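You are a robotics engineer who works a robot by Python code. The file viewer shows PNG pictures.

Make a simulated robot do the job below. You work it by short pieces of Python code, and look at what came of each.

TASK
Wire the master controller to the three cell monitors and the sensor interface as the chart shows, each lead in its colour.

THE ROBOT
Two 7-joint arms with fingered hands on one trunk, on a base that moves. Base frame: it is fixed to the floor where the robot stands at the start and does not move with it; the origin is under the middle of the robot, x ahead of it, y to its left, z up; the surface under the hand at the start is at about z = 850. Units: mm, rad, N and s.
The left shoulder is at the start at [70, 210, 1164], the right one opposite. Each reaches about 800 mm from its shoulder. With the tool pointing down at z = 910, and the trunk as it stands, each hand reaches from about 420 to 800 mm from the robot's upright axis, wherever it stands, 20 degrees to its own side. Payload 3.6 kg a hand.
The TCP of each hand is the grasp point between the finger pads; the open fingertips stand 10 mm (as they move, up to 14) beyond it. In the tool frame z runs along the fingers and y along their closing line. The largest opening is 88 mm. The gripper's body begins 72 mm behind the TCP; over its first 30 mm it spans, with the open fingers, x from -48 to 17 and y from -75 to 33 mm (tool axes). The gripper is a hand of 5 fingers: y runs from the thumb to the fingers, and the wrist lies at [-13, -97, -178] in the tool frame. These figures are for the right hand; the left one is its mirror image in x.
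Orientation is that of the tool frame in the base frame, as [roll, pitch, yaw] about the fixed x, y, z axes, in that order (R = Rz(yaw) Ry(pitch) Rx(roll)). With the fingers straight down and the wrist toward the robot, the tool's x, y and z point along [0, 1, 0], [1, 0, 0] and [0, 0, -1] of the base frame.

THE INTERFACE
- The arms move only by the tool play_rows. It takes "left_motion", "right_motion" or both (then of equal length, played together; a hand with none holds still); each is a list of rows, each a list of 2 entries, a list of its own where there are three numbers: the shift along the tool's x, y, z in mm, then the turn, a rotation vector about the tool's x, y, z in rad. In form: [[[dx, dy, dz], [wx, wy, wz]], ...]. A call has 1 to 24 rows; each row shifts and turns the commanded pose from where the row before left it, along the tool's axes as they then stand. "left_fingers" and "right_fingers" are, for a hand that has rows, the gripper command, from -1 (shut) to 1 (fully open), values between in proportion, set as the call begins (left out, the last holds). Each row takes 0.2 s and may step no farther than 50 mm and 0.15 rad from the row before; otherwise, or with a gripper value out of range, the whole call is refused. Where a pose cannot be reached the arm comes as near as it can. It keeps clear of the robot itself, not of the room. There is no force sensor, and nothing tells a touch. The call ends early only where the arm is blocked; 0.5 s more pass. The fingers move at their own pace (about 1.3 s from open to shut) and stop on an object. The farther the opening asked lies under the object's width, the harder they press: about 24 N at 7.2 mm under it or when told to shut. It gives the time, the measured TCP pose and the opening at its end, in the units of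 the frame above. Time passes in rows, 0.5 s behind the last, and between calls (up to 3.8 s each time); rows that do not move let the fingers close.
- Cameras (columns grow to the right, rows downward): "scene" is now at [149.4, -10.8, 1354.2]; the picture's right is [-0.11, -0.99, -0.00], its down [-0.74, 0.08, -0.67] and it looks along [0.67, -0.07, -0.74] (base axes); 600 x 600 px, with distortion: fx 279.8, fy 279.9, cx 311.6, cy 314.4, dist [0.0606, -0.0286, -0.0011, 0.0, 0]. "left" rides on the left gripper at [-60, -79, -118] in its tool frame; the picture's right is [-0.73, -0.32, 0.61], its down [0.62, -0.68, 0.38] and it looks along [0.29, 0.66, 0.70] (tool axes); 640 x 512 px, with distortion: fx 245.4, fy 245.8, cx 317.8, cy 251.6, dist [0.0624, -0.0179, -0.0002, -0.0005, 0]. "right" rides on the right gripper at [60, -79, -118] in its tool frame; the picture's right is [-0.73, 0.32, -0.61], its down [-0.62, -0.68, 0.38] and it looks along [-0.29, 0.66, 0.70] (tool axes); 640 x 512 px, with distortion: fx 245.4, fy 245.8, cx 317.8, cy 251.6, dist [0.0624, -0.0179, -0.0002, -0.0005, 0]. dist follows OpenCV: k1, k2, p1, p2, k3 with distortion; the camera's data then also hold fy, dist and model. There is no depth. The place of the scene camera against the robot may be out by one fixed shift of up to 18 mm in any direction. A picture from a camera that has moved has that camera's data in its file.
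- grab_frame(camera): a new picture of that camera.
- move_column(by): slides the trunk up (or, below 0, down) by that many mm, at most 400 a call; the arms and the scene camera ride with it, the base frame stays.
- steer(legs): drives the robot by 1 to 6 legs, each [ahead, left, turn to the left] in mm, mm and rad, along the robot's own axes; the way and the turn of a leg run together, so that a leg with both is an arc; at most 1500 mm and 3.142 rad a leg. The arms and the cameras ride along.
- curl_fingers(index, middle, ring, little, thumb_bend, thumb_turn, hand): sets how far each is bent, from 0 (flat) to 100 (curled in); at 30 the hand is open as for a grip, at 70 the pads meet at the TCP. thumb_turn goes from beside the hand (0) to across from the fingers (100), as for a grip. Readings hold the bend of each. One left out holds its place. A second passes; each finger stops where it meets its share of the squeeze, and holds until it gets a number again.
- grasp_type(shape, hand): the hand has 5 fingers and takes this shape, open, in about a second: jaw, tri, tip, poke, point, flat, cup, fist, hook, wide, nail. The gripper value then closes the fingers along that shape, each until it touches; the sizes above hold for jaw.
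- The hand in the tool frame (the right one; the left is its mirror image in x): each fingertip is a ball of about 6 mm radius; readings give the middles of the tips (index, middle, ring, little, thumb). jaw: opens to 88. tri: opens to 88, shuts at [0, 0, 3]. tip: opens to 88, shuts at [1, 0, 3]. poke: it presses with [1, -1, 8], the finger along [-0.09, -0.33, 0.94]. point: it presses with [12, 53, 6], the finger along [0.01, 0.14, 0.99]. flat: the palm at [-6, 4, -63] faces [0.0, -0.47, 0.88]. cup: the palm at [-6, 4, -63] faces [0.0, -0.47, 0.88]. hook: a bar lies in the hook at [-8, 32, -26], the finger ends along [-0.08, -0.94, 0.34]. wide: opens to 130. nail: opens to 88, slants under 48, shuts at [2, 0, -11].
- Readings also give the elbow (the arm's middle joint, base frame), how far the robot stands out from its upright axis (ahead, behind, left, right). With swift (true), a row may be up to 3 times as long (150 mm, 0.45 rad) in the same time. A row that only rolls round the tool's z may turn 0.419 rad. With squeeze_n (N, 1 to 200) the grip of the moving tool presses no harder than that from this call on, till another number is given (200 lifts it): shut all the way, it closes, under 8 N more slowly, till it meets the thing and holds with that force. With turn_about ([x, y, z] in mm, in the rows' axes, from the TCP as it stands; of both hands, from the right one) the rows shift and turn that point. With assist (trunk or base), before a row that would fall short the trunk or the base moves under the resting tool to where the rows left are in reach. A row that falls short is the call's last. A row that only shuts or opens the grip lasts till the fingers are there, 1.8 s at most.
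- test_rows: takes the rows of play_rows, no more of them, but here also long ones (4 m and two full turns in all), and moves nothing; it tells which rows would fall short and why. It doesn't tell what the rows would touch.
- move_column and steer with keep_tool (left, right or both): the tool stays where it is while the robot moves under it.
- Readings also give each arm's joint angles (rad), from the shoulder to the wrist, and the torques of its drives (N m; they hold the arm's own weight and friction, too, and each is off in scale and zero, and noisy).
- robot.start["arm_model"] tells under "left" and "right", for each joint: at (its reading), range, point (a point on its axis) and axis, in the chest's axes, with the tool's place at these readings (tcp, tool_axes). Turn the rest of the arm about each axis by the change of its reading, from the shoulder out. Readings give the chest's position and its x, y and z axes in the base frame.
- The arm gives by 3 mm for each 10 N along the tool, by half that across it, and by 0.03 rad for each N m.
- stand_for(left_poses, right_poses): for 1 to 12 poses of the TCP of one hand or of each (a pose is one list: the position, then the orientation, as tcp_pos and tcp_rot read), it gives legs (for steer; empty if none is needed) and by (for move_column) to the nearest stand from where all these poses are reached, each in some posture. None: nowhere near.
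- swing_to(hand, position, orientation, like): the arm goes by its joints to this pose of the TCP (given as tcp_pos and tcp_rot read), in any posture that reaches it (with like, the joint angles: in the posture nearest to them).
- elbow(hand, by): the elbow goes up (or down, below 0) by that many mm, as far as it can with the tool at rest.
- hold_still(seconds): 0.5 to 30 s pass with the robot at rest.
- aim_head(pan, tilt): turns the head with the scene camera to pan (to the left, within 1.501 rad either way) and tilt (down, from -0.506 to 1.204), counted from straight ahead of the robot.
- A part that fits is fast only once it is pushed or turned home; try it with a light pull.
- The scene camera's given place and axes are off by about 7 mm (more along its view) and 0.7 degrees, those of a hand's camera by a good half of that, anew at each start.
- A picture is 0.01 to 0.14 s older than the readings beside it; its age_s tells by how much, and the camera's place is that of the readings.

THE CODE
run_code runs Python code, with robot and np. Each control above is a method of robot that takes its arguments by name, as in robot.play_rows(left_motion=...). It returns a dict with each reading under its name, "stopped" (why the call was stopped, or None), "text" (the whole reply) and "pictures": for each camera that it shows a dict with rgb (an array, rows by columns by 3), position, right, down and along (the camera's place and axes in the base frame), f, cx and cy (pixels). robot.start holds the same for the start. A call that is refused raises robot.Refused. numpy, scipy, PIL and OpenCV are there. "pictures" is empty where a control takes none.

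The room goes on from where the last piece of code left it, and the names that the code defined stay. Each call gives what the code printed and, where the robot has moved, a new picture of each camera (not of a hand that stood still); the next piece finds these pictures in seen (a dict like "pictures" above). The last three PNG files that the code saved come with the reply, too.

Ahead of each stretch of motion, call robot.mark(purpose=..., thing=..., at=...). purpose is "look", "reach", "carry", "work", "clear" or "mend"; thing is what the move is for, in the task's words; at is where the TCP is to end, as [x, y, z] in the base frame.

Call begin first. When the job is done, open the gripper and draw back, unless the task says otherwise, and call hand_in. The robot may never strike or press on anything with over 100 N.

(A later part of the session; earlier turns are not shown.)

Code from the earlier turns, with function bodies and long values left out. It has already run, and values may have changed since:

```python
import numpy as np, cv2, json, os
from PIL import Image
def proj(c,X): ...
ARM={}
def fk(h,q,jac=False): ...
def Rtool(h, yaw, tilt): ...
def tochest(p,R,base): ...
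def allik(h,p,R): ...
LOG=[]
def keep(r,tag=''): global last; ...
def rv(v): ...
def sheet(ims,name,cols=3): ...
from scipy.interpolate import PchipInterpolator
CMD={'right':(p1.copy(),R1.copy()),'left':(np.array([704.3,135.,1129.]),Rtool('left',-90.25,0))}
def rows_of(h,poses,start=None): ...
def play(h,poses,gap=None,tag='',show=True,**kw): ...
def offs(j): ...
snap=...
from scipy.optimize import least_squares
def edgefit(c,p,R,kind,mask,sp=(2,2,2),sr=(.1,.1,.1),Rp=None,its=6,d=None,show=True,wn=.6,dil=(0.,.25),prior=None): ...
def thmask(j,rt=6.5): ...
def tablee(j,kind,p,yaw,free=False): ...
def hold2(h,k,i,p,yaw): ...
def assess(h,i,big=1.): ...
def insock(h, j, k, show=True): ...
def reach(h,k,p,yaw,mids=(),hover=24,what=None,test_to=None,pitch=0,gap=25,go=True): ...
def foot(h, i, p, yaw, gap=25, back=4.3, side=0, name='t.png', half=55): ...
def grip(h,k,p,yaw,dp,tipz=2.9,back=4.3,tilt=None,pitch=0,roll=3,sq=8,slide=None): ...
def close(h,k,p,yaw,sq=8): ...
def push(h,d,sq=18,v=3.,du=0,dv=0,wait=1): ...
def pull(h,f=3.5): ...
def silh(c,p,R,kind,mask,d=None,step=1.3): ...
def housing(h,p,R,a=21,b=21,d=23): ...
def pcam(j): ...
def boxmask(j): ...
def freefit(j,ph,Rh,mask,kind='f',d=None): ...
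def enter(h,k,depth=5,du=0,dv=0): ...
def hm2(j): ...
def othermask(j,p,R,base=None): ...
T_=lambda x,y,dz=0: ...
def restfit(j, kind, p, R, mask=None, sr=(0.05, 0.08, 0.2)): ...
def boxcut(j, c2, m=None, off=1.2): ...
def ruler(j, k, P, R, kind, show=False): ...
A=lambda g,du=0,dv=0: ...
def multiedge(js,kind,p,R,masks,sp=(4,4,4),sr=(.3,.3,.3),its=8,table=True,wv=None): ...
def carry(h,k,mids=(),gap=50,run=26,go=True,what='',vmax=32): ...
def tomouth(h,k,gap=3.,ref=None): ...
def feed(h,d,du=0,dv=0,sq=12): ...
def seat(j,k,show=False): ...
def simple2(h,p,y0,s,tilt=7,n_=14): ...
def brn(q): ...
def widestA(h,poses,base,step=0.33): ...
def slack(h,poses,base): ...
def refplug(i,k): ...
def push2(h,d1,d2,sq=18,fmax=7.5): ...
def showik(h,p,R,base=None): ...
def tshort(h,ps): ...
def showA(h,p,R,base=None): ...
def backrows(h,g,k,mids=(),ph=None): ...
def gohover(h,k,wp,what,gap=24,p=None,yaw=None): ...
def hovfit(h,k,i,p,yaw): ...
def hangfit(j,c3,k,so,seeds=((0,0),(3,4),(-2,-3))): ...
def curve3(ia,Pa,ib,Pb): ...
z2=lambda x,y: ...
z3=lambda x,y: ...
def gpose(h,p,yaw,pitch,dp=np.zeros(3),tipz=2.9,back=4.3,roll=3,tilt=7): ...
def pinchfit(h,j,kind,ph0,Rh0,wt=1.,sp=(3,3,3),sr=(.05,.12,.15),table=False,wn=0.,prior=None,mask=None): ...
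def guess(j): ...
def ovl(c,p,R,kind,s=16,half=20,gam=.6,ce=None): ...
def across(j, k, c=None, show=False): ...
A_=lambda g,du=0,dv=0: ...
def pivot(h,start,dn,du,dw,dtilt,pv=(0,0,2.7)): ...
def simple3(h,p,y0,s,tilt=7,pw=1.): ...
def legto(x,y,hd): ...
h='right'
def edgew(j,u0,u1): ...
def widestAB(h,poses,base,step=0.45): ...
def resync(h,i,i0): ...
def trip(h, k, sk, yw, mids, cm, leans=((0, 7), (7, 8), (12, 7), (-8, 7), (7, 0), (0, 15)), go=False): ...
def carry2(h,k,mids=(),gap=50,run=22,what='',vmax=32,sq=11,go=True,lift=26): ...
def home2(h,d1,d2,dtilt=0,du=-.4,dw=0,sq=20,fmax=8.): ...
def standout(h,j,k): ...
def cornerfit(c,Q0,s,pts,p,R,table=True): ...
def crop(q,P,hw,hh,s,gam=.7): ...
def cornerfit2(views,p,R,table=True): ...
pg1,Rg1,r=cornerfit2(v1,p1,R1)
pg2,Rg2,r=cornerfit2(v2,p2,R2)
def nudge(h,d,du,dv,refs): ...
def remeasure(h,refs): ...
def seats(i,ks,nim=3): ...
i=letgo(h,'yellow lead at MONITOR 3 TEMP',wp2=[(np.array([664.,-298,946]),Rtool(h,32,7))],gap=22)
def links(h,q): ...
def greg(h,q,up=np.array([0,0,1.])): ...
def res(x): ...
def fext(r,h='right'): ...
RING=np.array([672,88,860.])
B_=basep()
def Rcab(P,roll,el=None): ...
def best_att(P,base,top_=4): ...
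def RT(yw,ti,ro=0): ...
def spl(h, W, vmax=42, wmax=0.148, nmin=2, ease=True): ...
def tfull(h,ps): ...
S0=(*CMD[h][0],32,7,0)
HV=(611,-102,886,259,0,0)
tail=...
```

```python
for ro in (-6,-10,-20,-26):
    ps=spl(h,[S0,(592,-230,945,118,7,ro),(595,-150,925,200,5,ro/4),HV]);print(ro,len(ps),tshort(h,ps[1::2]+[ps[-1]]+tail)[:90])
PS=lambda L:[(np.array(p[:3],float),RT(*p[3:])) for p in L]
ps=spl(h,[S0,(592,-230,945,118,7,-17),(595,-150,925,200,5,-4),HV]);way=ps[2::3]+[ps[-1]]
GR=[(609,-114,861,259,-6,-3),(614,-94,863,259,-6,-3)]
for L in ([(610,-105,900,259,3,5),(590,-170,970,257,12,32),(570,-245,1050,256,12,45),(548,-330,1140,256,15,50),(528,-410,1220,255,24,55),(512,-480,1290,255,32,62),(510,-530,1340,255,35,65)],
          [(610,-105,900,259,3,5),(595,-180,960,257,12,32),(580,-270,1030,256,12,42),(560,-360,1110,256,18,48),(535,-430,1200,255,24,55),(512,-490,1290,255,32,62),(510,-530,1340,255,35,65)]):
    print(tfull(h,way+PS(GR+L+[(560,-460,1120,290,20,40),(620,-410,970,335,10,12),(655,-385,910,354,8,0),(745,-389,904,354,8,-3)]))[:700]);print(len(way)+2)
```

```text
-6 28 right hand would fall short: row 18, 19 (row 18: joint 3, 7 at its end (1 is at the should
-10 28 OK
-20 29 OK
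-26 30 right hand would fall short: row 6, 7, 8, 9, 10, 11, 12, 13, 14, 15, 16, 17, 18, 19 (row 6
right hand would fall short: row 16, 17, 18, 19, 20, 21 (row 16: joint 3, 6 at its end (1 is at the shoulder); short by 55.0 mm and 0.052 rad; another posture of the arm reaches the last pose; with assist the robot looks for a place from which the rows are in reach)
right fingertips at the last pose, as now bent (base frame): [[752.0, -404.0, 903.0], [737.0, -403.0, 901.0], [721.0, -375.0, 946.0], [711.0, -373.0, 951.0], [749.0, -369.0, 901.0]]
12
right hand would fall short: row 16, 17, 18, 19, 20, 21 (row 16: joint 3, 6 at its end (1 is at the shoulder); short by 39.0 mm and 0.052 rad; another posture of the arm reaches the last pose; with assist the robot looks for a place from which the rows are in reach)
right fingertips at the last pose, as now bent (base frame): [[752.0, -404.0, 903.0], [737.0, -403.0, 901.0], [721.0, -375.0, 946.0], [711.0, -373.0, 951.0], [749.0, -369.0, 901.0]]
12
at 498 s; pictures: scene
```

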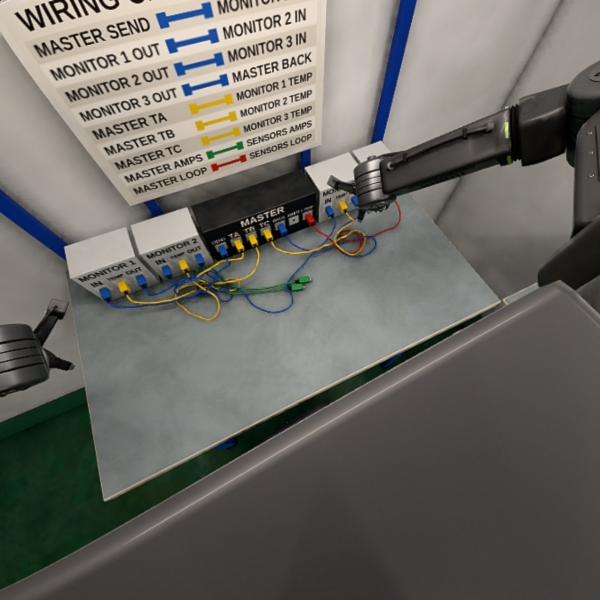

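```python
CH=np.array([B_[0],B_[1],B_[3]]);rng=ARM[h]['rng']
def FK(q):
    p,R,ps_=fk(h,q);return p+CH,R,ps_+CH
Q,E,mg,rs=allik(h,*tochest(np.array([610,-105,900.]),RT(259,3,5),B_));v=np.where((Q[:,5]>0)&(Q[:,2]<0),mg.min(1),-9);q0=Q[v.argmax()];print(q0.round(2),v.max())
def plan_lift(el,xe,wal=1.,DS=(290,370,450,530,610,690,770)):
    def res(x):
        Qs=np.vstack([q0,x.reshape(-1,7)]);r=[np.diff(Qs,axis=0).ravel()*1.5,np.diff(Qs,2,axis=0).ravel()*2]
        for q,D_ in zip(Qs[1:],DS):
            p,R,ps_=FK(q);d=p-RING;L=np.linalg.norm(d);d=d/L;ax=R@[np.cos(.12),0,np.sin(.12)];f=(D_-200)/570
            m=np.minimum(q-rng[:,0],rng[:,1]-q);e=np.degrees(np.arcsin(d[2]))
            r.append(np.r_[(L-D_)/5,(e-el*min(1,.45+f*1.4))/5,(p[0]-(605+(xe-605)*f))/30,(ax-d)*wal*(.5+f),np.maximum(0,.3-m)*15,max(0,ps_[3][1]+230)/30])
        return np.concatenate(r)
    o=least_squares(res,np.tile(q0,len(DS)),max_nfev=60);Qs=o.x.reshape(-1,7);out=[]
    for q in Qs:
        p,R,ps_=FK(q);d=p-RING;L=np.linalg.norm(d);ax=R@[np.cos(.12),0,np.sin(.12)]
        print('  ',p.round(),'el %.0f mis %.0f'%(np.degrees(np.arcsin(d[2]/L)),np.degrees(np.arccos(ax@d/L))),q.round(2).tolist(),'elbow',ps_[3].round(),'z',R[:,2].round(1));out.append((p,R))
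    return out,Qs
LP={}
for el,xe,wal in ((38,540,1.5),(45,560,.7),(30,520,1.5)):
    print(el,xe,wal);LP[el],_=plan_lift(el,xe,wal)
    print(tshort(h,way+PS(GR+[(610,-105,900,259,3,5)])+LP[el]+PS([(620,-410,990,335,10,15),(655,-385,910,354,8,0),(745,-389,904,354,8,-3)])))
```

```text
[ 1.51  0.39 -2.37  1.21 -0.84  1.22  0.69] 0.19225517480277388
38 540 1.5
   [ 599. -165.  980.] el 25 mis 43 [1.7, 0.9, -2.22, 1.68, -1.09, 1.12, 0.67] elbow [ 436. -348. 1330.] z [ 0.3  0.1 -0.9]
   [ 589. -214. 1057.] el 32 mis 59 [1.79, 1.34, -2.06, 2.01, -1.35, 1.12, 0.58] elbow [ 321. -416. 1329.] z [ 0.6  0.2 -0.8]
   [ 584. -263. 1127.] el 36 mis 59 [1.83, 1.67, -1.89, 2.21, -1.57, 1.12, 0.42] elbow [ 224. -431. 1311.] z [ 0.8  0.2 -0.5]
   [ 576. -338. 1162.] el 35 mis 45 [1.81, 1.87, -1.77, 2.24, -1.75, 1.12, 0.23] elbow [ 167. -425. 1301.] z [ 0.9  0.2 -0.4]
   [ 616. -388. 1238.] el 38 mis 27 [1.82, 1.83, -1.65, 2.19, -2.03, 1.12, 0.05] elbow [ 177. -427. 1306.] z [ 1.   0.1 -0.2]
   [ 486.  277. 1496.] el 67 mis 17 [2.15, 0.38, -1.45, 2.11, -2.31, 0.58, -0.16] elbow [ 470. -211. 1487.] z [-0.3  1.  -0.1]
   [ 481.  339. 1561.] el 66 mis 11 [2.3, 0.2, -1.53, 1.79, -2.45, 0.3, -0.25] elbow [ 453. -154. 1527.] z [-0.4  0.9 -0.1]
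right hand would fall short: row 19, 20, 21 (row 19: joint 4 at its end (1 is at the shoulder); short by 593.0 mm and 1.693 rad; another posture of the arm reaches the last pose; with assist the robot looks for a place from which the rows are in reach)
45 560 0.7
   [ 603. -155. 1002.] el 29 mis 57 [1.72, 0.94, -2.21, 1.67, -0.93, 1.12, 0.53] elbow [ 426. -357. 1335.] z [ 0.3  0.3 -0.9]
   [ 593. -189. 1093.] el 39 mis 80 [1.84, 1.37, -2.04, 1.96, -1.07, 1.11, 0.33] elbow [ 314. -418. 1332.] z [ 0.6  0.5 -0.7]
   [ 586. -222. 1175.] el 44 mis 82 [1.9, 1.67, -1.86, 2.16, -1.21, 1.1, 0.13] elbow [ 227. -431. 1313.] z [ 0.8  0.5 -0.4]
   [ 579. -283. 1227.] el 44 mis 66 [1.92, 1.87, -1.7, 2.22, -1.38, 1.12, -0.07] elbow [ 169. -425. 1296.] z [ 0.9  0.4 -0.2]
   [ 623. -309. 1321.] el 49 mis 45 [1.97, 1.76, -1.54, 2.16, -1.61, 1.12, -0.22] elbow [ 198. -429. 1310.] z [ 0.9  0.4 -0.1]
   [ 511.  265. 1506.] el 70 mis 29 [2.16, 0.41, -1.41, 2.01, -1.88, 0.59, -0.35] elbow [ 467. -218. 1487.] z [-0.2  1.  -0.1]
   [ 513.  327. 1573.] el 68 mis 13 [2.25, 0.22, -1.5, 1.72, -2.09, 0.28, -0.43] elbow [ 462. -162. 1516.] z [-0.4  0.9 -0. ]
right hand would fall short: row 21 (row 21: joint 4 at its end (1 is at the shoulder); short by 561.0 mm and 1.431 rad; another posture of the arm reaches the last pose; with assist the robot looks for a place from which the rows are in reach)
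30 520 1.5
   [ 594. -174.  956.] el 19 mis 34 [1.64, 0.86, -2.23, 1.64, -1.14, 1.12, 0.74] elbow [ 444. -340. 1319.] z [ 0.3  0.1 -1. ]
   [ 582. -234. 1018.] el 25 mis 45 [1.72, 1.3, -2.08, 1.96, -1.45, 1.12, 0.72] elbow [ 334. -411. 1323.] z [ 0.6  0.1 -0.8]
   [ 572. -294. 1075.] el 29 mis 45 [1.73, 1.64, -1.94, 2.18, -1.72, 1.12, 0.62] elbow [ 233. -431. 1312.] z [ 0.8  0.1 -0.6]
   [ 558. -369. 1104.] el 27 mis 32 [1.7, 1.85, -1.85, 2.23, -1.94, 1.12, 0.47] elbow [ 171. -426. 1306.] z [ 0.9 -0.1 -0.5]
   [ 594. -444. 1148.] el 28 mis 17 [1.69, 1.82, -1.78, 2.1, -2.2, 1.12, 0.29] elbow [ 180. -427. 1310.] z [ 0.9 -0.1 -0.4]
   [ 463.  293. 1483.] el 65 mis 21 [2.14, 0.34, -1.48, 2.13, -2.47, 0.53, 0.02] elbow [ 476. -197. 1486.] z [-0.3  0.9 -0. ]
   [ 449.  351. 1547.] el 63 mis 11 [2.34, 0.17, -1.55, 1.83, -2.56, 0.28, -0.12] elbow [ 445. -145. 1537.] z [-0.4  0.9 -0.2]
right hand would fall short: row 19, 20, 21 (row 19: joint 4 at its end (1 is at the shoulder); short by 682.0 mm and 2.007 rad; another posture of the arm reaches the last pose; with assist the robot looks for a place from which the rows are in reach)
at 498 s; pictures: scene
```

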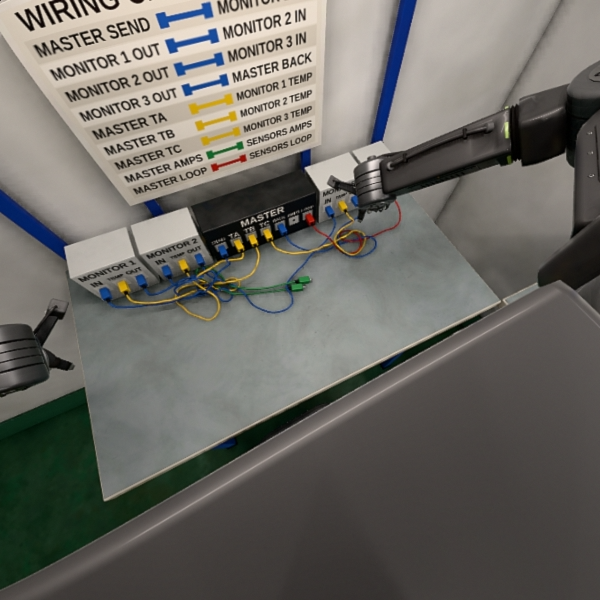

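```python
Pq=np.array([540,100,1650.]);o=[]
for q_,e in enumerate(LOG):
    if 'c' not in e: continue
    c=e['c'];d=Pq-np.array(c['position']);cs_=d@np.array(c['along'])/np.linalg.norm(d)
    o.append((round(float(cs_),2),q_,e['cam'],e['tag'],np.round(c['position']).tolist()))
o.sort(reverse=True);print(o[:6])
for a,nm in zip(o[:2],('a.png','b.png')): Image.fromarray(LOG[a[1]]['c']['rgb']).save(nm)
Image.fromarray(robot.start['pictures']['scene']['rgb']).save('c.png')
```

```text
[(0.07, 0, 'scene', 'start', [149.0, -11.0, 1354.0]), (-0.01, 34, 'right', 'hover r1', [452.0, -541.0, 1008.0]), (-0.03, 35, 'right', 'closed r1', [453.0, -540.0, 981.0]), (-0.08, 234, 'right', 'closed r2', [498.0, -512.0, 980.0]), (-0.08, 223, 'right', 'closed y5', [348.0, -413.0, 981.0]), (-0.11, 233, 'right', 'hover r2', [486.0, -511.0, 1008.0])]
at 498 s; pictures: a.png, b.png, c.png
```

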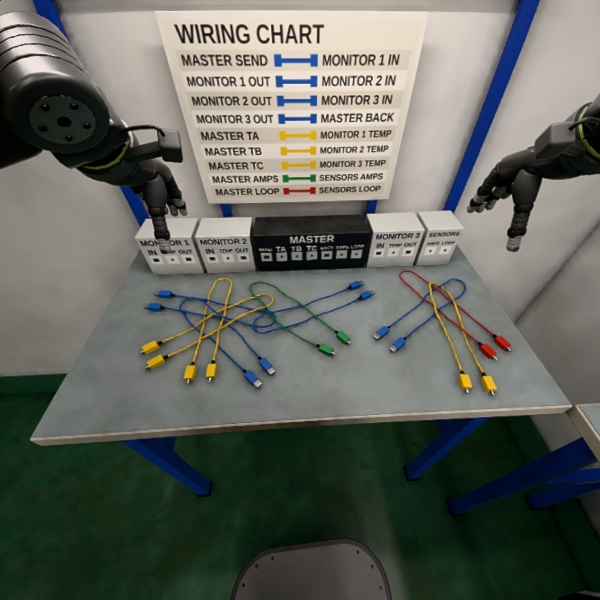

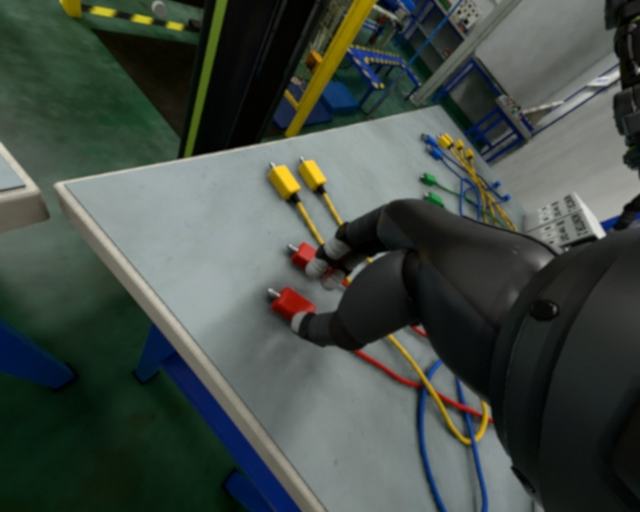

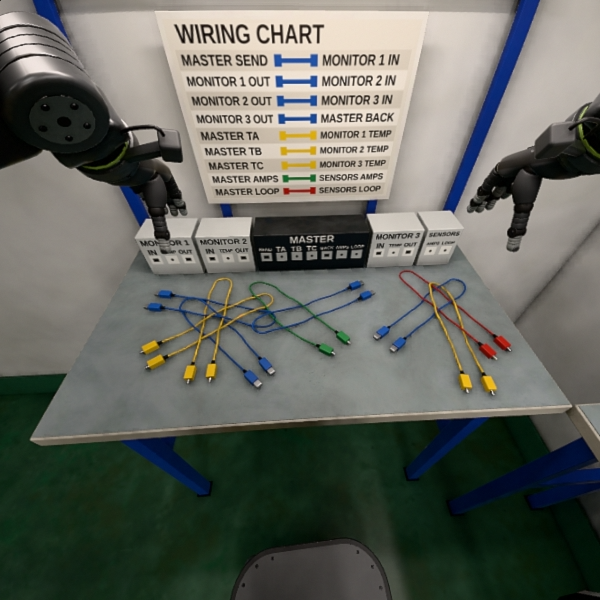

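```python
robot.mark(purpose='look',thing='space above the table, for lifting the green lead',at=[round(float(v)) for v in CMD[h][0]])
r=keep(robot.aim_head(pan=0.,tilt=0.3),'look up');c=robot.grab_frame(camera='scene')['pictures']['scene'];print(c['position'],c['along'])
a=c['rgb'].copy()
for P in [(540,100,1400),(540,100,1550),(540,100,1650),(672,88,860)]:
    q=proj(c,np.array(P,float))[0];print(P,q);cv2.circle(a,tuple(int(v) for v in q),4,(255,0,255),1)
Image.fromarray(a).save('a.png')
```

```text
[ 327.9   87.2 1568.9] [ 0.95  0.   -0.3 ]
(540, 100, 1400) [297.65 422.78]
(540, 100, 1550) [294.64 252.59]
(540, 100, 1650) [291.23  85.81]
(672, 88, 860) [311.47 618.91]
at 500 s; pictures: scene, a.png
```

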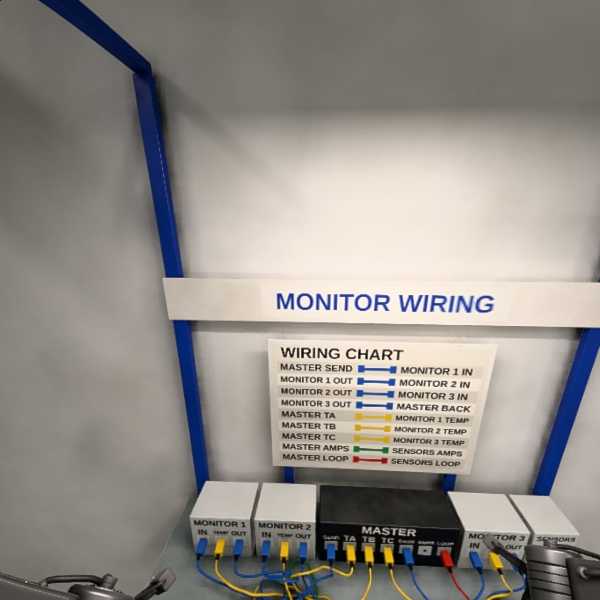

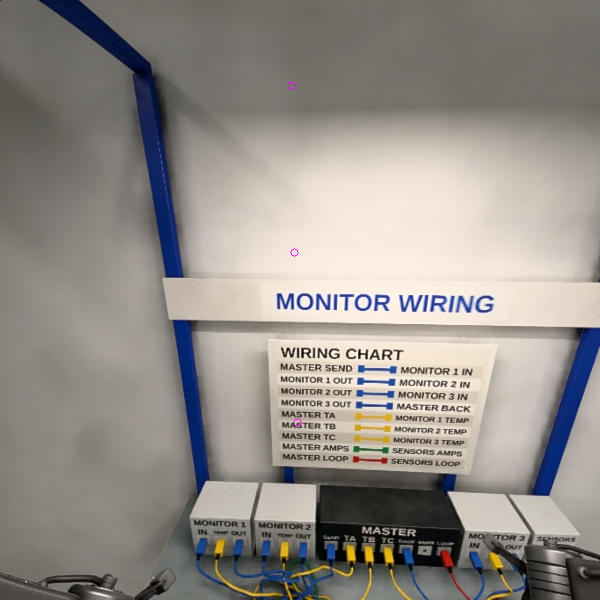

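```python
robot.mark(purpose='look',thing='green lead in the bundle',at=[round(float(v)) for v in CMD[h][0]])
r=keep(robot.aim_head(pan=-.2,tilt=1.0),'look down')
def plan_path(q0,PT,wal,tol=25,mm=.3,qi=None):
    def res(x):
        Qs=np.vstack([q0,x.reshape(-1,7)]);r=[np.diff(Qs,axis=0).ravel()*1.5,np.diff(Qs,2,axis=0).ravel()*2]
        for q,P,wl in zip(Qs[1:],PT,wal):
            p,R,ps_=FK(q);d=p-RING;d=d/np.linalg.norm(d);ax=R@[np.cos(.12),0,np.sin(.12)];m=np.minimum(q-rng[:,0],rng[:,1]-q)
            r.append(np.r_[(p-P)/[tol,tol*2,8],(ax-d)*wl,np.maximum(0,mm-m)*15,max(0,ps_[3][1]+160)/30])
        return np.concatenate(r)
    o=least_squares(res,np.tile(q0,len(PT)) if qi is None else qi.ravel(),max_nfev=80);Qs=o.x.reshape(-1,7);out=[]
    for q in Qs:
        p,R,ps_=FK(q);d=p-RING;L=np.linalg.norm(d);ax=R@[np.cos(.12),0,np.sin(.12)]
        print('  ',p.round(),'D %.0f el %.0f mis %.0f'%(L,np.degrees(np.arcsin(d[2]/L)),np.degrees(np.arccos(ax@d/L))),q.round(2).tolist(),'elbow',ps_[3].round(),'wrist',ps_[5].round(),'x',R[:,0].round(1),'z',R[:,2].round(1));out.append((p,R))
    return out,Qs
PT=np.array([(590,-115,970),(570,-110,1060),(555,-80,1150),(545,-40,1240),(540,0,1330),(540,40,1420),(540,70,1500),(540,90,1580)],float)
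LU,QU=plan_path(q0,PT,[.3,.6,1,1.5,2,2.5,2.5,2.5])
print(tshort(h,way+PS(GR+[(610,-105,900,259,3,5)])+LU))
```

```text
[ 591. -112.  970.] D 242 el 27 mis 83 [1.57, 0.88, -2.17, 1.59, -0.84, 1.12, -0.15] elbow [ 441. -343. 1306.] wrist [ 642. -208. 1142.] x [ 0.3 -0.7 -0.6] z [ 0.2  0.7 -0.7]
   [ 572. -106. 1060.] D 296 el 43 mis 121 [1.56, 1.24, -1.99, 1.88, -0.86, 0.97, -0.96] elbow [ 351. -404. 1309.] wrist [ 578. -260. 1191.] x [ 0.9 -0.2 -0.4] z [ 0.1  1.  -0.2]
   [ 558.  -76. 1150.] D 352 el 56 mis 97 [1.52, 1.39, -1.79, 2.09, -0.84, 0.78, -1.69] elbow [ 308. -420. 1311.] wrist [ 541. -254. 1244.] x [0.9 0.2 0.4] z [-0.2  1.  -0.1]
   [ 548.  -28. 1240.] D 417 el 66 mis 57 [1.51, 1.37, -1.57, 2.21, -0.74, 0.63, -2.24] elbow [ 314. -418. 1316.] wrist [ 530. -220. 1303.] x [0.4 0.3 0.9] z [-0.4  0.9 -0.2]
   [ 544.   16. 1330.] D 493 el 73 mis 29 [1.53, 1.26, -1.39, 2.22, -0.58, 0.52, -2.53] elbow [ 347. -406. 1322.] wrist [ 535. -185. 1358.] x [0.  0.2 1. ] z [-0.4  0.9 -0.2]
   [ 541.   48. 1420.] D 577 el 76 mis 12 [1.59, 1.13, -1.28, 2.18, -0.42, 0.42, -2.62] elbow [ 382. -388. 1334.] wrist [ 541. -155. 1412.] x [-0.1  0.   1. ] z [-0.5  0.9 -0.1]
   [ 540.   70. 1500.] D 654 el 78 mis 1 [1.7, 1.0, -1.22, 2.09, -0.31, 0.36, -2.6] elbow [ 412. -366. 1355.] wrist [ 547. -130. 1465.] x [-0.2 -0.1  1. ] z [-0.5  0.9  0. ]
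   [ 539.   84. 1580.] D 732 el 80 mis 7 [1.82, 0.88, -1.2, 1.96, -0.23, 0.31, -2.56] elbow [ 433. -341. 1386.] wrist [ 550. -110. 1522.] x [-0.2 -0.2  1. ] z [-0.5  0.9  0.1]
OK
at 501 s; pictures: scene
```

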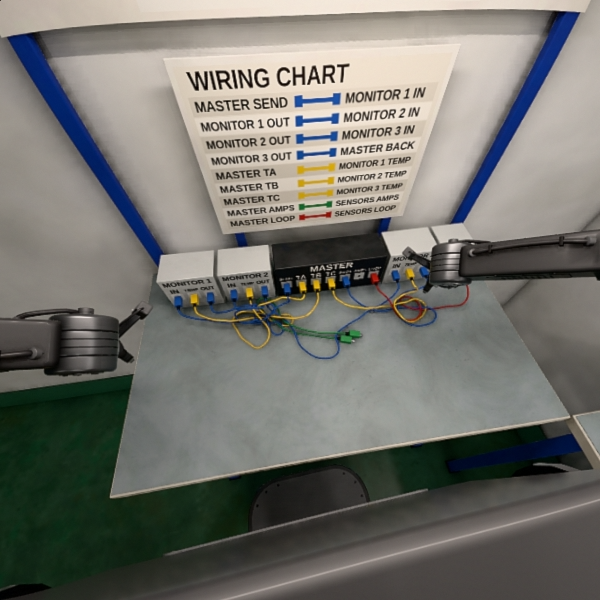

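```python
PT=np.array([(595,-150,960),(590,-170,1050),(590,-140,1150),(585,-70,1250),(570,0,1340),(555,50,1425),(545,80,1505),(540,95,1585)],float)
qi=np.array([[1.7,.6,-2.3,1.7,-1.3,1.15,1.1],[1.9,.9,-2.3,2.0,-1.6,1.2,1.1],[2.0,1.0,-2.2,2.2,-1.9,1.2,.9],[2.1,.9,-2.0,2.2,-2.1,1.1,.6],[2.1,.7,-1.8,2.2,-2.2,.9,.3],[2.1,.6,-1.6,2.1,-2.3,.7,0],[2.15,.5,-1.5,2.0,-2.3,.6,-.15],[2.2,.4,-1.5,1.9,-2.3,.5,-.25]])
for wl,mm in (([2,2.5,3,3,3,3,3,3],.22),([3,4,5,5,5,4,4,3],.18)):
    LU,QU=plan_path(q0,PT,wl,mm=mm,qi=qi)
    print(tshort(h,way+PS(GR+[(610,-105,900,259,3,5)])+LU))
```

```text
[ 595. -150.  960.] D 269 el 22 mis 16 [1.7, 0.58, -2.35, 1.57, -1.1, 1.2, 1.14] elbow [ 495. -272. 1336.] wrist [ 658. -116. 1150.] x [-0.4 -0.9  0.2] z [ 0.2 -0.3 -0.9]
   [ 592. -151. 1049.] D 315 el 37 mis 29 [1.98, 0.64, -2.37, 1.9, -1.29, 1.22, 1.46] elbow [ 471. -290. 1405.] wrist [ 613.  -92. 1242.] x [-0.4 -0.9  0.2] z [ 0.4 -0.4 -0.8]
   [ 592. -114. 1149.] D 362 el 53 mis 40 [2.31, 0.47, -2.4, 2.16, -1.37, 1.24, 1.55] elbow [ 449. -243. 1497.] wrist [ 546.  -26. 1326.] x [-0.2 -0.9  0.3] z [ 0.7 -0.4 -0.6]
   [ 596.  -66. 1250.] D 426 el 66 mis 42 [2.65, 0.22, -2.37, 2.31, -1.44, 1.23, 1.36] elbow [ 387. -169. 1580.] wrist [ 473.   28. 1381.] x [ 0.1 -0.8  0.6] z [ 0.9 -0.2 -0.4]
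   [ 603.   30. 1339.] D 488 el 79 mis 44 [2.79, 0.22, -2.17, 2.33, -1.64, 1.23, 0.96] elbow [ 347. -166. 1601.] wrist [ 424.   60. 1431.] x [ 0.4 -0.5  0.8] z [ 0.9  0.3 -0.3]
   [ 579.  106. 1426.] D 573 el 80 mis 35 [2.77, 0.37, -1.95, 2.33, -1.89, 1.21, 0.55] elbow [ 342. -208. 1594.] wrist [ 389.   58. 1479.] x [ 0.4 -0.1  0.9] z [ 0.7  0.7 -0.2]
   [ 558.  120. 1506.] D 657 el 80 mis 21 [2.75, 0.51, -1.82, 2.32, -2.08, 1.2, 0.29] elbow [ 338. -248. 1579.] wrist [ 374.   36. 1516.] x [0.1 0.  1. ] z [ 0.6  0.8 -0.1]
   [ 542.  102. 1585.] D 737 el 80 mis 8 [2.75, 0.63, -1.73, 2.3, -2.25, 1.19, 0.16] elbow [ 331. -281. 1564.] wrist [ 365.    9. 1549.] x [-0.1 -0.   1. ] z [0.6 0.8 0.1]
OK
   [ 595. -151.  960.] D 270 el 22 mis 10 [1.71, 0.49, -2.4, 1.55, -1.13, 1.24, 1.2] elbow [ 506. -250. 1338.] wrist [ 658.  -94. 1144.] x [-0.3 -0.9  0.3] z [ 0.2 -0.4 -0.9]
   [ 590. -150. 1049.] D 314 el 37 mis 19 [1.98, 0.49, -2.43, 1.89, -1.32, 1.27, 1.56] elbow [ 491. -250. 1414.] wrist [ 607.  -56. 1228.] x [-0.4 -0.8  0.4] z [ 0.4 -0.5 -0.8]
   [ 588. -125. 1149.] D 369 el 52 mis 26 [2.31, 0.29, -2.47, 2.16, -1.41, 1.3, 1.68] elbow [ 461. -192. 1508.] wrist [ 535.   -0. 1300.] x [-0.2 -0.8  0.5] z [ 0.7 -0.5 -0.5]
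   [ 596.  -93. 1250.] D 437 el 63 mis 29 [2.65, 0.14, -2.44, 2.34, -1.52, 1.29, 1.52] elbow [ 390. -146. 1581.] wrist [ 469.   24. 1356.] x [-0.  -0.7  0.7] z [ 0.9 -0.3 -0.3]
   [ 617.   -9. 1341.] D 493 el 77 mis 30 [2.82, 0.14, -2.31, 2.38, -1.79, 1.28, 1.14] elbow [ 341. -143. 1606.] wrist [ 431.   45. 1401.] x [ 0.2 -0.4  0.9] z [ 1.   0.2 -0.1]
   [ 586.  111. 1426.] D 573 el 81 mis 24 [2.82, 0.26, -2.05, 2.38, -2.1, 1.26, 0.73] elbow [ 334. -176. 1605.] wrist [ 389.   64. 1446.] x [ 0.2 -0.1  1. ] z [ 0.7  0.7 -0.1]
   [ 560.  128. 1506.] D 657 el 80 mis 13 [2.8, 0.43, -1.91, 2.36, -2.28, 1.24, 0.46] elbow [ 333. -227. 1591.] wrist [ 376.   45. 1490.] x [-0.  0.  1.] z [0.6 0.8 0. ]
   [ 542.  102. 1585.] D 737 el 80 mis 3 [2.79, 0.6, -1.81, 2.34, -2.38, 1.23, 0.31] elbow [ 325. -272. 1572.] wrist [ 367.   15. 1531.] x [-0.2 -0.   1. ] z [0.6 0.8 0.2]
OK
at 501 s; pictures: scene
```

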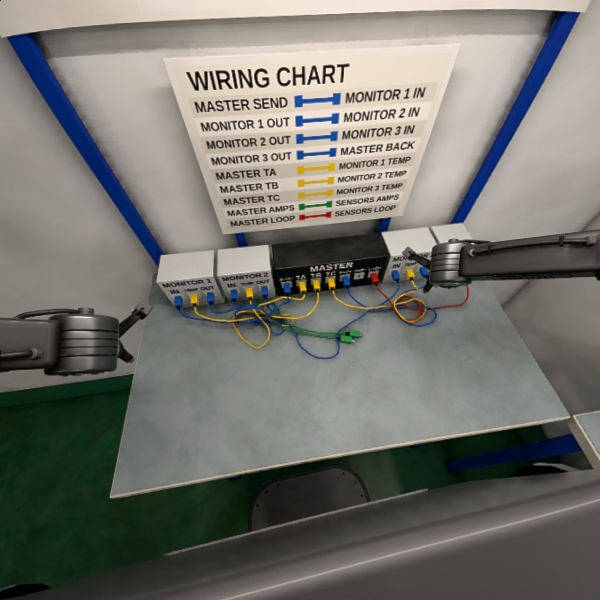

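```python
UP=[(610,-105,900,262,3,5),(590,-135,965,295,8,22),(570,-135,1035,360,18,10),(555,-100,1110,420,42,0),(548,-60,1190,455,68,0),(544,-10,1290,470,86,0),(541,40,1400,475,90,0),(540,70,1500,478,92,0),(540,88,1585,478,95,0)]
DN=[(495,45,1475,470,88,0),(495,-80,1340,455,70,0),(520,-220,1160,420,42,0),(580,-340,1000,380,16,0),(655,-385,910,355,8,0),(745,-389,904,355,8,-3)]
ps=spl(h,[S0,(592,-230,945,118,7,-15),(595,-150,925,200,5,-4),HV]);way=ps[3::4]+[ps[-1]];print(len(way))
print(tfull(h,way+PS(GR[1:]+UP+DN))[:400])
def track(poses,q):
    # nearest-posture tracking with my own IK, to see the likely joints
    for p,R in poses:
        Q,E,mg,rs=allik(h,*tochest(p,R,B_));c_=np.linalg.norm(Q-q,axis=1)+8*np.maximum(0,.2-mg).sum(1);a=c_.argmin();q=Q[a];yield p,q,E[a]+CH,mg[a].min()
ps=spl(h,[GR[1]]+UP+DN)
for a,(p,q,E,m) in enumerate(track(ps,np.array([1.35,.25,-2.46,.84,-.53,1.33,.41]))):
    if a%5==0: print(p.round(),q.round(1).tolist(),E.round(),round(m,2))
```

```text
8
right hand would fall short: row 13, 14, 15, 16, 17, 18, 19, 20, 21, 22 (row 13: joint 3, 4 at its end (1 is at the shoulder); short by 48.0 mm and 0.611 rad; another posture of the arm reaches the last pose; with assist the robot looks for a place from which the rows are in reach)
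right fingertips at the last pose, as now bent (base frame): [[752.0, -404.0, 903.0], [738.0, -403.0, 901.0], [721.0,
[613. -99. 879.] [1.4, 0.3, -2.3, 1.0, -0.8, 1.3, 0.5] [ 515. -207. 1255.] 0.12
[ 592. -134.  958.] [1.7, 0.6, -2.3, 1.8, -1.5, 1.2, 0.8] [ 487. -284. 1342.] 0.22
[ 578. -135. 1005.] [1.9, 0.6, -2.4, 2.1, -1.7, 1.3, 0.4] [ 481. -283. 1385.] 0.14
[ 568. -134. 1045.] [1.9, 0.8, -2.4, 2.4, -2.2, 1.5, 0.1] [ 455. -320. 1381.] -0.08
Traceback (most recent call last):
  File "code342", line 10, in <module>
    for a,(p,q,E,m) in enumerate(track(ps,np.array([1.35,.25,-2.46,.84,-.53,1.33,.41]))):
                       ~~~~~~~~~^^^^^^^^^^^^^^^^^^^^^^^^^^^^^^^^^^^^^^^^^^^^^^^^^^^^^^^^
  File "code342", line 8, in track
    Q,E,mg,rs=allik(h,*tochest(p,R,B_));c_=np.linalg.norm(Q-q,axis=1)+8*np.maximum(0,.2-mg).sum(1);a=c_.argmin();q=Q[a];yield p,q,E[a]+CH,mg[a].min()
    ^^^^^^^^^
TypeError: cannot unpack non-iterable NoneType object
at 501 s; pictures: scene
```

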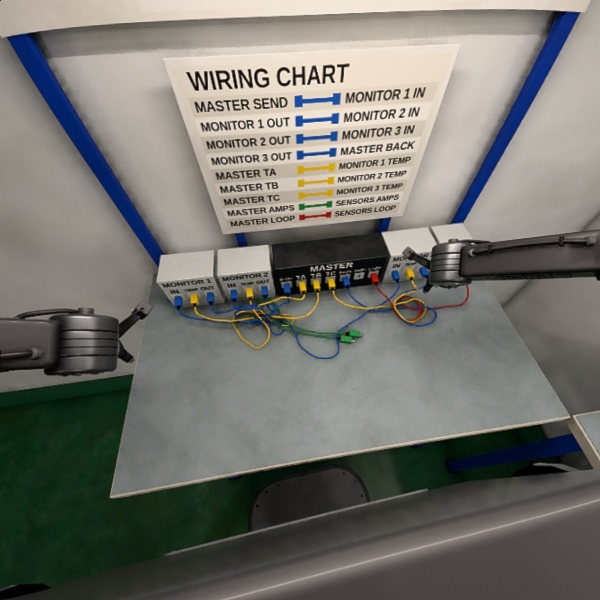

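```python
def plan_path2(q0,PT,wal,qi,qe=None,tol=25,mm=.3,ez=1400):
    def res(x):
        Qs=np.vstack([q0,x.reshape(-1,7)]+([qe] if qe is not None else []));r=[np.diff(Qs,axis=0).ravel()*1.5,np.diff(Qs,2,axis=0).ravel()*2]
        for q,P,wl in zip(Qs[1:],PT,wal):
            p,R,ps_=FK(q);d=p-RING;d=d/np.linalg.norm(d);ax=R@[np.cos(.12),0,np.sin(.12)];m=np.minimum(q-rng[:,0],rng[:,1]-q)
            r.append(np.r_[(p-P)/[tol,tol*1.5,8],(ax-d)*wl,np.maximum(0,mm-m)*15,max(0,ps_[3][1]+250)/30,max(0,ps_[3][2]-ez)/30,max(0,-ax[2]-.15)*4])
        return np.concatenate(r)
    o=least_squares(res,np.array(qi).ravel(),max_nfev=80);Qs=o.x.reshape(-1,7);out=[]
    for q in Qs:
        p,R,ps_=FK(q);d=p-RING;L=np.linalg.norm(d);ax=R@[np.cos(.12),0,np.sin(.12)]
        print('  ',p.round(),'D %.0f el %.0f mis %.0f'%(L,np.degrees(np.arcsin(d[2]/L)),np.degrees(np.arccos(ax@d/L))),q.round(2).tolist(),'elbow',ps_[3].round(),'x',R[:,0].round(1),'z',R[:,2].round(1));out.append((p,R))
    return out,Qs
PT=np.array([(600,-130,945),(590,-135,1000),(578,-120,1060),(565,-95,1130),(555,-60,1210),(548,-20,1300),(543,25,1400),(540,60,1495),(540,85,1585)],float)
qi=[[1.55,.7,-2.25,1.5,-1.0,1.15,.3],[1.57,.95,-2.15,1.75,-1.0,1.1,-.4],[1.56,1.24,-1.99,1.88,-.86,.97,-1.1],[1.52,1.39,-1.79,2.09,-.84,.78,-1.8],[1.51,1.37,-1.57,2.21,-.74,.63,-2.3],[1.53,1.26,-1.39,2.22,-.58,.52,-2.53],[1.59,1.13,-1.28,2.18,-.42,.42,-2.62],[1.7,1.,-1.22,2.09,-.31,.36,-2.6],[1.82,.88,-1.2,1.96,-.23,.31,-2.56]]
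LU,QU=plan_path2(q0,PT,[.2,.2,.4,1.2,3,3.5,3.5,3,3],qi)
Q,E,mg,rs=allik(h,*tochest(np.array([655,-385,910.]),RT(355,8,0),B_));v=np.where((Q[:,5]>0)&(Q[:,2]<0),mg.min(1),-9);qe=Q[v.argmax()];print('end',qe.round(2),v.max())
PD=np.array([(500,45,1480),(495,-50,1380),(505,-150,1260),(530,-250,1130),(580,-330,1010)],float)
LD,QD=plan_path2(QU[-1],PD,[.5,.2,0,0,0],[QU[-1]+(qe-QU[-1])*t for t in np.linspace(0,1,7)[1:-1]],qe=qe)
way=ps0=spl(h,[S0,(592,-230,945,118,7,-15),(595,-150,925,200,5,-4),HV]);way=ps0[4::5]+[ps0[-1]];print(len(way))
print(tfull(h,way+PS(GR[1:]+[(610,-105,900,259,3,5)])+LU+LD+PS(DN[-2:]))[:300])
```

```text
[ 606. -132.  945.] D 245 el 20 mis 72 [1.6, 0.78, -2.21, 1.6, -1.18, 1.11, -0.08] elbow [ 460. -323. 1310.] x [ 0.6 -0.7 -0.3] z [ 0.2  0.5 -0.8]
   [ 593. -131. 1000.] D 272 el 31 mis 109 [1.49, 1.17, -1.97, 1.85, -1.27, 0.92, -0.86] elbow [ 370. -394. 1299.] x [ 1.  -0.2 -0.2] z [ 0.1  0.9 -0.5]
   [ 578. -120. 1060.] D 303 el 41 mis 104 [1.28, 1.38, -1.69, 2.01, -1.17, 0.7, -1.57] elbow [ 308. -418. 1293.] x [0.9 0.2 0.4] z [-0.1  1.  -0.3]
   [ 569.  -87. 1130.] D 338 el 53 mis 77 [1.06, 1.45, -1.39, 2.14, -0.98, 0.52, -2.18] elbow [ 285. -424. 1294.] x [0.5 0.3 0.8] z [-0.2  1.  -0.2]
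   [ 564.  -27. 1211.] D 385 el 66 mis 45 [0.92, 1.36, -1.11, 2.22, -0.77, 0.43, -2.59] elbow [ 306. -417. 1277.] x [0.1 0.2 1. ] z [-0.3  0.9 -0.2]
   [ 555.    9. 1301.] D 463 el 72 mis 22 [0.92, 1.22, -0.91, 2.22, -0.6, 0.46, -2.71] elbow [ 337. -404. 1260.] x [-0.   0.1  1. ] z [-0.4  0.9 -0.1]
   [ 545.   34. 1400.] D 558 el 76 mis 6 [1.09, 1.07, -0.84, 2.16, -0.5, 0.5, -2.68] elbow [ 383. -381. 1262.] x [-0.1 -0.1  1. ] z [-0.5  0.9  0. ]
   [ 540.   57. 1495.] D 649 el 78 mis 3 [1.35, 0.9, -0.87, 2.03, -0.46, 0.52, -2.55] elbow [ 433. -349. 1295.] x [-0.2 -0.2  1. ] z [-0.6  0.8  0.1]
   [ 539.   80. 1585.] D 737 el 80 mis 8 [1.62, 0.76, -0.93, 1.85, -0.45, 0.53, -2.4] elbow [ 464. -316. 1350.] x [-0.1 -0.2  1. ] z [-0.6  0.8  0.1]
end [ 1.48  0.93 -2.27  1.41 -2.16  1.17 -0.58] 0.23979519622424172
   [ 500.   40. 1480.] D 645 el 74 mis 21 [1.68, 1.06, -1.08, 2.08, -0.51, 0.76, -2.19] elbow [ 396. -377. 1354.] x [0.  0.1 1. ] z [-0.6  0.8 -0.1]
   [ 497.  -48. 1380.] D 565 el 67 mis 56 [1.7, 1.43, -1.25, 2.21, -0.61, 0.98, -1.96] elbow [ 294. -423. 1340.] x [0.4 0.4 0.9] z [-0.5  0.9 -0.2]
   [ 510. -147. 1260.] D 491 el 55 mis 91 [1.66, 1.72, -1.49, 2.22, -0.83, 1.12, -1.69] elbow [ 209. -430. 1322.] x [0.8 0.3 0.5] z [-0.2  1.  -0.2]
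   [ 534. -247. 1130.] D 452 el 37 mis 104 [1.61, 1.76, -1.73, 2.08, -1.19, 1.12, -1.37] elbow [ 195. -429. 1315.] x [ 1.  -0.1  0.2] z [ 0.1  0.9 -0.4]
   [ 584. -329. 1009.] D 452 el 19 mis 92 [1.59, 1.48, -1.96, 1.8, -1.64, 1.12, -0.99] elbow [ 282. -426. 1311.] x [ 1.  -0.2  0.1] z [ 0.2  0.6 -0.8]
6
every row is in reach
right fingertips at the last pose, as now bent (base frame): [[752.0, -404.0, 903.0], [738.0, -403.0, 901.0], [721.0, -376.0, 946.0], [711.0, -374.0, 951.0], [749.0, -369.0, 901.0]]
at 501 s; pictures: scene
```

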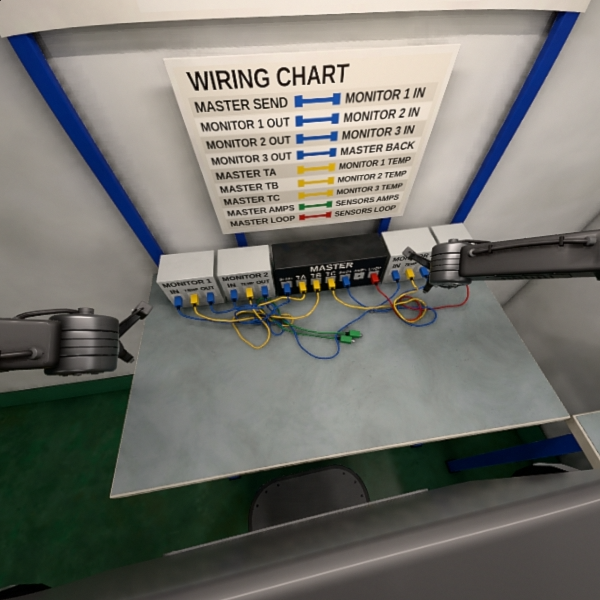

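```python
HV=(611.5,-100,888,259,-2,0)
ps=spl(h,[S0,(592,-230,945,118,7,-15),(595,-150,925,200,5,-4),HV]);print(len(ps),tshort(h,ps[:24]),tshort(h,ps[:20]+[ps[-1]]+tail[:3]))
robot.mark(purpose='reach',thing='green lead (upper end)',at=[614,-94,863])
r=play(h,ps,gap=21,tag='hover g1');i=snap(h,'hover g1');print(offs(i)[0],fext(r))
sheet([ovl(pcam(i),pg1,Rg1,'p',s=10,half=35,ce=pg1),ovl(pcam(i),pg2,Rg2,'p',s=10,half=35,ce=pg1)],'a.png')
```

```text
29 OK OK
t 508.4 stop None | read-cmd [2.3 3.2 1.4] [ 0.04  0.2  -0.01] gap 21.7 
  q [1.354, 0.422, -2.14, 1.061, -0.92, 1.375, 0.607] tau [15.14, 0.61, 4.26, -0.63, 0.35, 0.3, 0.06] 
  tips [[7.1, 16.9, 2.9], [-7.9, 16.4, 2.4], [-0.3, -17.1, 1.7]] chest [158.8, 87.5, 1322.5]
Traceback (most recent call last):
  File "code344", line 4, in <module>
    r=play(h,ps,gap=21,tag='hover g1');i=snap(h,'hover g1');print(offs(i)[0],fext(r))
                                         ~~~~^^^^^^^^^^^^^^
  File "code49", line 12, in snap
    if lm: detect(i);patches(i)
           ~~~~~~^^^
  File "code58", line 8, in detect
    for k,(T,hu,hv,s,q) in PT.items():
                           ^^^^^^^^
AttributeError: 'numpy.ndarray' object has no attribute 'items'. Did you mean: 'item'?
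at 508 s; pictures: scene, right
```

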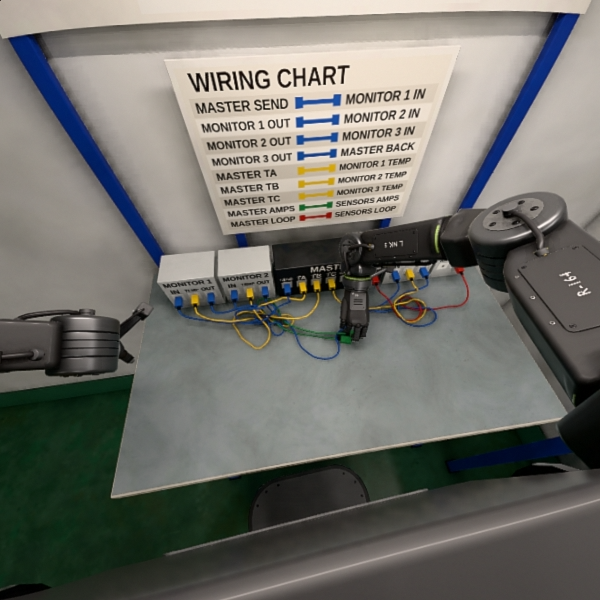

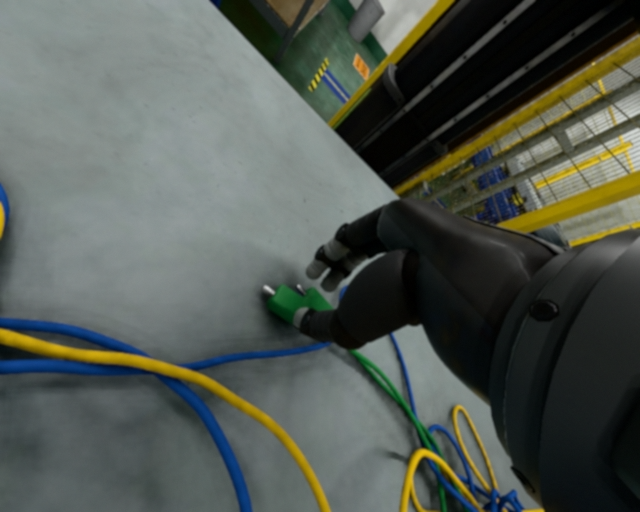

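```python
import linecache,dis,types,re
G_=globals();assigned=set()
import ast
for k_ in range(286,346):
    src=''.join(linecache.getlines('code%d'%k_))
    if not src: continue
    try: t_=ast.parse(src)
    except Exception: continue
    class V_(ast.NodeVisitor):
        def visit_FunctionDef(s,nd): assigned.add(nd.name)
        def visit_Lambda(s,nd): pass
        def visit_ListComp(s,nd): pass
        def visit_DictComp(s,nd): pass
        def visit_Name(s,nd):
            if isinstance(nd.ctx,ast.Store): assigned.add(nd.id)
    V_().visit(t_)
def gl(co):
    s_={x.argval for x in dis.get_instructions(co) if x.opname=='LOAD_GLOBAL'}
    for c_ in co.co_consts:
        if isinstance(c_,types.CodeType): s_|=gl(c_)
    return s_
for nm,f_ in list(G_.items()):
    fs=[f_] if isinstance(f_,types.FunctionType) else ([m for m in vars(f_).values() if isinstance(m,types.FunctionType)] if isinstance(f_,type) else [])
    for f2 in fs:
        m_=re.match(r'code(\d+)',f2.__code__.co_filename)
        if m_ and int(m_.group(1))<286:
            x_=gl(f2.__code__)&assigned
            if x_: print(nm,f2.__code__.co_filename,x_)
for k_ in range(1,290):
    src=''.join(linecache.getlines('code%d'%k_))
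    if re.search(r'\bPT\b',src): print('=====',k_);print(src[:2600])
```

```text
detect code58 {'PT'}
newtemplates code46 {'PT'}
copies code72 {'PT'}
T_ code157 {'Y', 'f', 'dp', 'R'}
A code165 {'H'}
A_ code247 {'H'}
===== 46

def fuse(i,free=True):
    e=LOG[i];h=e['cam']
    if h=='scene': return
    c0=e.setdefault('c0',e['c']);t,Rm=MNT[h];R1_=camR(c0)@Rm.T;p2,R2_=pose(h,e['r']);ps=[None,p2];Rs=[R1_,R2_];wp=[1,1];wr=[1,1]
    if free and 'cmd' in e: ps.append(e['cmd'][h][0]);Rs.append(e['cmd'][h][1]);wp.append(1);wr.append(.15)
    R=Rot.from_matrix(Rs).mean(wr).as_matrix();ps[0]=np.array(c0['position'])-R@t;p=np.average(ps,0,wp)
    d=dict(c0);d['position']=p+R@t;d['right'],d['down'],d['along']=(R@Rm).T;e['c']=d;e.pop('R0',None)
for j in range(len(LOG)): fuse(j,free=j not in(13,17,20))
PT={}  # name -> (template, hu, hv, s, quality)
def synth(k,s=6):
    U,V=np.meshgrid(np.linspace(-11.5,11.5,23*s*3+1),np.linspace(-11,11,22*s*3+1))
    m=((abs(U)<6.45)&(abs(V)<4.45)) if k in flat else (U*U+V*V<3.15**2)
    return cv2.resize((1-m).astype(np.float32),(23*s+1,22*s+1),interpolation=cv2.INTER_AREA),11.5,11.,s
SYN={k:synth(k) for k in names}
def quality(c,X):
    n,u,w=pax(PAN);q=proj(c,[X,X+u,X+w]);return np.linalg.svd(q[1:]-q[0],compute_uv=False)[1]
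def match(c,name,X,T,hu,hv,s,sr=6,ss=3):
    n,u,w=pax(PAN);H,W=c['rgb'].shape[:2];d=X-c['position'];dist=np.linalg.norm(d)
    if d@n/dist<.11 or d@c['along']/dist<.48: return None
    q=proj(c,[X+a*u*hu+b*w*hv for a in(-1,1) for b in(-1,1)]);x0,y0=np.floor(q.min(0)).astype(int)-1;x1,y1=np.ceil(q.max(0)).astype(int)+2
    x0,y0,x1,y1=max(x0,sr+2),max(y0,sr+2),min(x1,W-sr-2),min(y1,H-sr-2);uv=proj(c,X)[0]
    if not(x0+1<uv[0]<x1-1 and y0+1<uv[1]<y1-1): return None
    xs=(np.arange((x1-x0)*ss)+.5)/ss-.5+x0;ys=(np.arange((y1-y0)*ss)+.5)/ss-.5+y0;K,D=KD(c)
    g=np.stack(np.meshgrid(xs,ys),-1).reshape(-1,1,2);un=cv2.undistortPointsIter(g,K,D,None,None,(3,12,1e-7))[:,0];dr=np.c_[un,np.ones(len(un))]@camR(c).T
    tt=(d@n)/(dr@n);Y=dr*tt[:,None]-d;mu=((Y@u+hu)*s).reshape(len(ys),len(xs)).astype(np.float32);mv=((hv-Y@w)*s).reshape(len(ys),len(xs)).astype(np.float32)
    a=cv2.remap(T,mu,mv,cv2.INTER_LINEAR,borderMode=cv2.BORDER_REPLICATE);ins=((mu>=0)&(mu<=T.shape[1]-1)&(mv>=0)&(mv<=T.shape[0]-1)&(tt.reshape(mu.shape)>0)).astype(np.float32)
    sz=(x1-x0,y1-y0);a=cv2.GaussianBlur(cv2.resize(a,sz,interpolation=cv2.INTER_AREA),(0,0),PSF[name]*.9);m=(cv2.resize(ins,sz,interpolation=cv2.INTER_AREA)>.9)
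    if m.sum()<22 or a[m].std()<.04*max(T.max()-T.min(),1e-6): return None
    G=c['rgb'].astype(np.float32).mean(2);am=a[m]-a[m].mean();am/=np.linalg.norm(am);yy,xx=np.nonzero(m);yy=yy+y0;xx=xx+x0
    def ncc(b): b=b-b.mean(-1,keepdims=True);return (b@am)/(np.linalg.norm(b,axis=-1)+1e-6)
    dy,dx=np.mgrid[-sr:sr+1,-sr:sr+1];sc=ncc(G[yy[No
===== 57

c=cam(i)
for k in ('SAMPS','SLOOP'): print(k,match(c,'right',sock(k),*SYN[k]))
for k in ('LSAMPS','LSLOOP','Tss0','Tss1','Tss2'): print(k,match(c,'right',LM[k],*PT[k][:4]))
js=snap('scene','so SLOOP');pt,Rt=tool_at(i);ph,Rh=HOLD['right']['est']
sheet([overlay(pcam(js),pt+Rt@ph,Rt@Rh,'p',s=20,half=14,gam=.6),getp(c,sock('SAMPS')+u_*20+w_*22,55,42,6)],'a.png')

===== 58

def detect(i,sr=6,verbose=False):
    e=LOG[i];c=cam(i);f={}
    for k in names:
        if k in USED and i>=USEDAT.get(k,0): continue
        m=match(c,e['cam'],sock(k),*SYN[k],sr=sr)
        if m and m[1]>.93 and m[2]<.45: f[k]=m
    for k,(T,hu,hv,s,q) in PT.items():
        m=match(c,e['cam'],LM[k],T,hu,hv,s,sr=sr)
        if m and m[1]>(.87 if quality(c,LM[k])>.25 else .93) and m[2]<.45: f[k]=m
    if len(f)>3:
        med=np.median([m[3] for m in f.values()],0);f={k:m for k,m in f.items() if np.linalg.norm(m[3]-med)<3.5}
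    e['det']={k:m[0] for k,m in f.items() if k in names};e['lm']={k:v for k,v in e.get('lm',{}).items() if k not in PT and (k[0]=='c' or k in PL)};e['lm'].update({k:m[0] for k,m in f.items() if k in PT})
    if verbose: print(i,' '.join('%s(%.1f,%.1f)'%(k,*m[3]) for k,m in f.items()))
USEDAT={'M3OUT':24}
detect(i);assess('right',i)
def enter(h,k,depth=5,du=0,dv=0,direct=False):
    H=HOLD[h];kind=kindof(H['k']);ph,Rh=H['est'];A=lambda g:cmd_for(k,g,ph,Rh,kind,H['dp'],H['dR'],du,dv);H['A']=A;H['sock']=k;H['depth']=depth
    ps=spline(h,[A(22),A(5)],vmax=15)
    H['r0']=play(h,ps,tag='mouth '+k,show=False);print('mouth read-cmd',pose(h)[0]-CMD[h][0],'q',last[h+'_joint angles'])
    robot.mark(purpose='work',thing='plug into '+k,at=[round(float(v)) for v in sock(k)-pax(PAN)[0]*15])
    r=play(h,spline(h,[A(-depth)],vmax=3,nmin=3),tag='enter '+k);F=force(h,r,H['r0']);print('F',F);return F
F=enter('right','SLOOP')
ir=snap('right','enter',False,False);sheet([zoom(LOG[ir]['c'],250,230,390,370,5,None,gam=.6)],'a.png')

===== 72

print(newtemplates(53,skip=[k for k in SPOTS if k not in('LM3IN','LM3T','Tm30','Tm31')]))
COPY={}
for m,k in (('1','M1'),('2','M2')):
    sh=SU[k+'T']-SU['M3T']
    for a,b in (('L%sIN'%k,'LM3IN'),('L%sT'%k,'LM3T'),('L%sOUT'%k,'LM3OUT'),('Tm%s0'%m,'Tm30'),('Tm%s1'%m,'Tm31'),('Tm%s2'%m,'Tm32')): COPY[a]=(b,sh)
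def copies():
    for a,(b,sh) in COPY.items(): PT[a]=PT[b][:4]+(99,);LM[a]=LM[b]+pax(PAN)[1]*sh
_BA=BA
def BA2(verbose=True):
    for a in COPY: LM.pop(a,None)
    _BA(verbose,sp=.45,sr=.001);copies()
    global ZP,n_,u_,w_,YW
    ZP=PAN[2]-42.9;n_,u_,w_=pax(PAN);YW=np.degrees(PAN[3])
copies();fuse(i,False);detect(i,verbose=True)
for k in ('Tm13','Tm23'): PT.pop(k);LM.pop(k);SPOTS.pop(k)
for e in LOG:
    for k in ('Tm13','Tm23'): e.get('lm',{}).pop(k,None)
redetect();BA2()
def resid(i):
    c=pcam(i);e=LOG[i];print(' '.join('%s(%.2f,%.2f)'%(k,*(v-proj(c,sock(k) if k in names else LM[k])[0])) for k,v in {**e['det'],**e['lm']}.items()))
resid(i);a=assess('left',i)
at 508 s; pictures: none, as the robot has not moved
```

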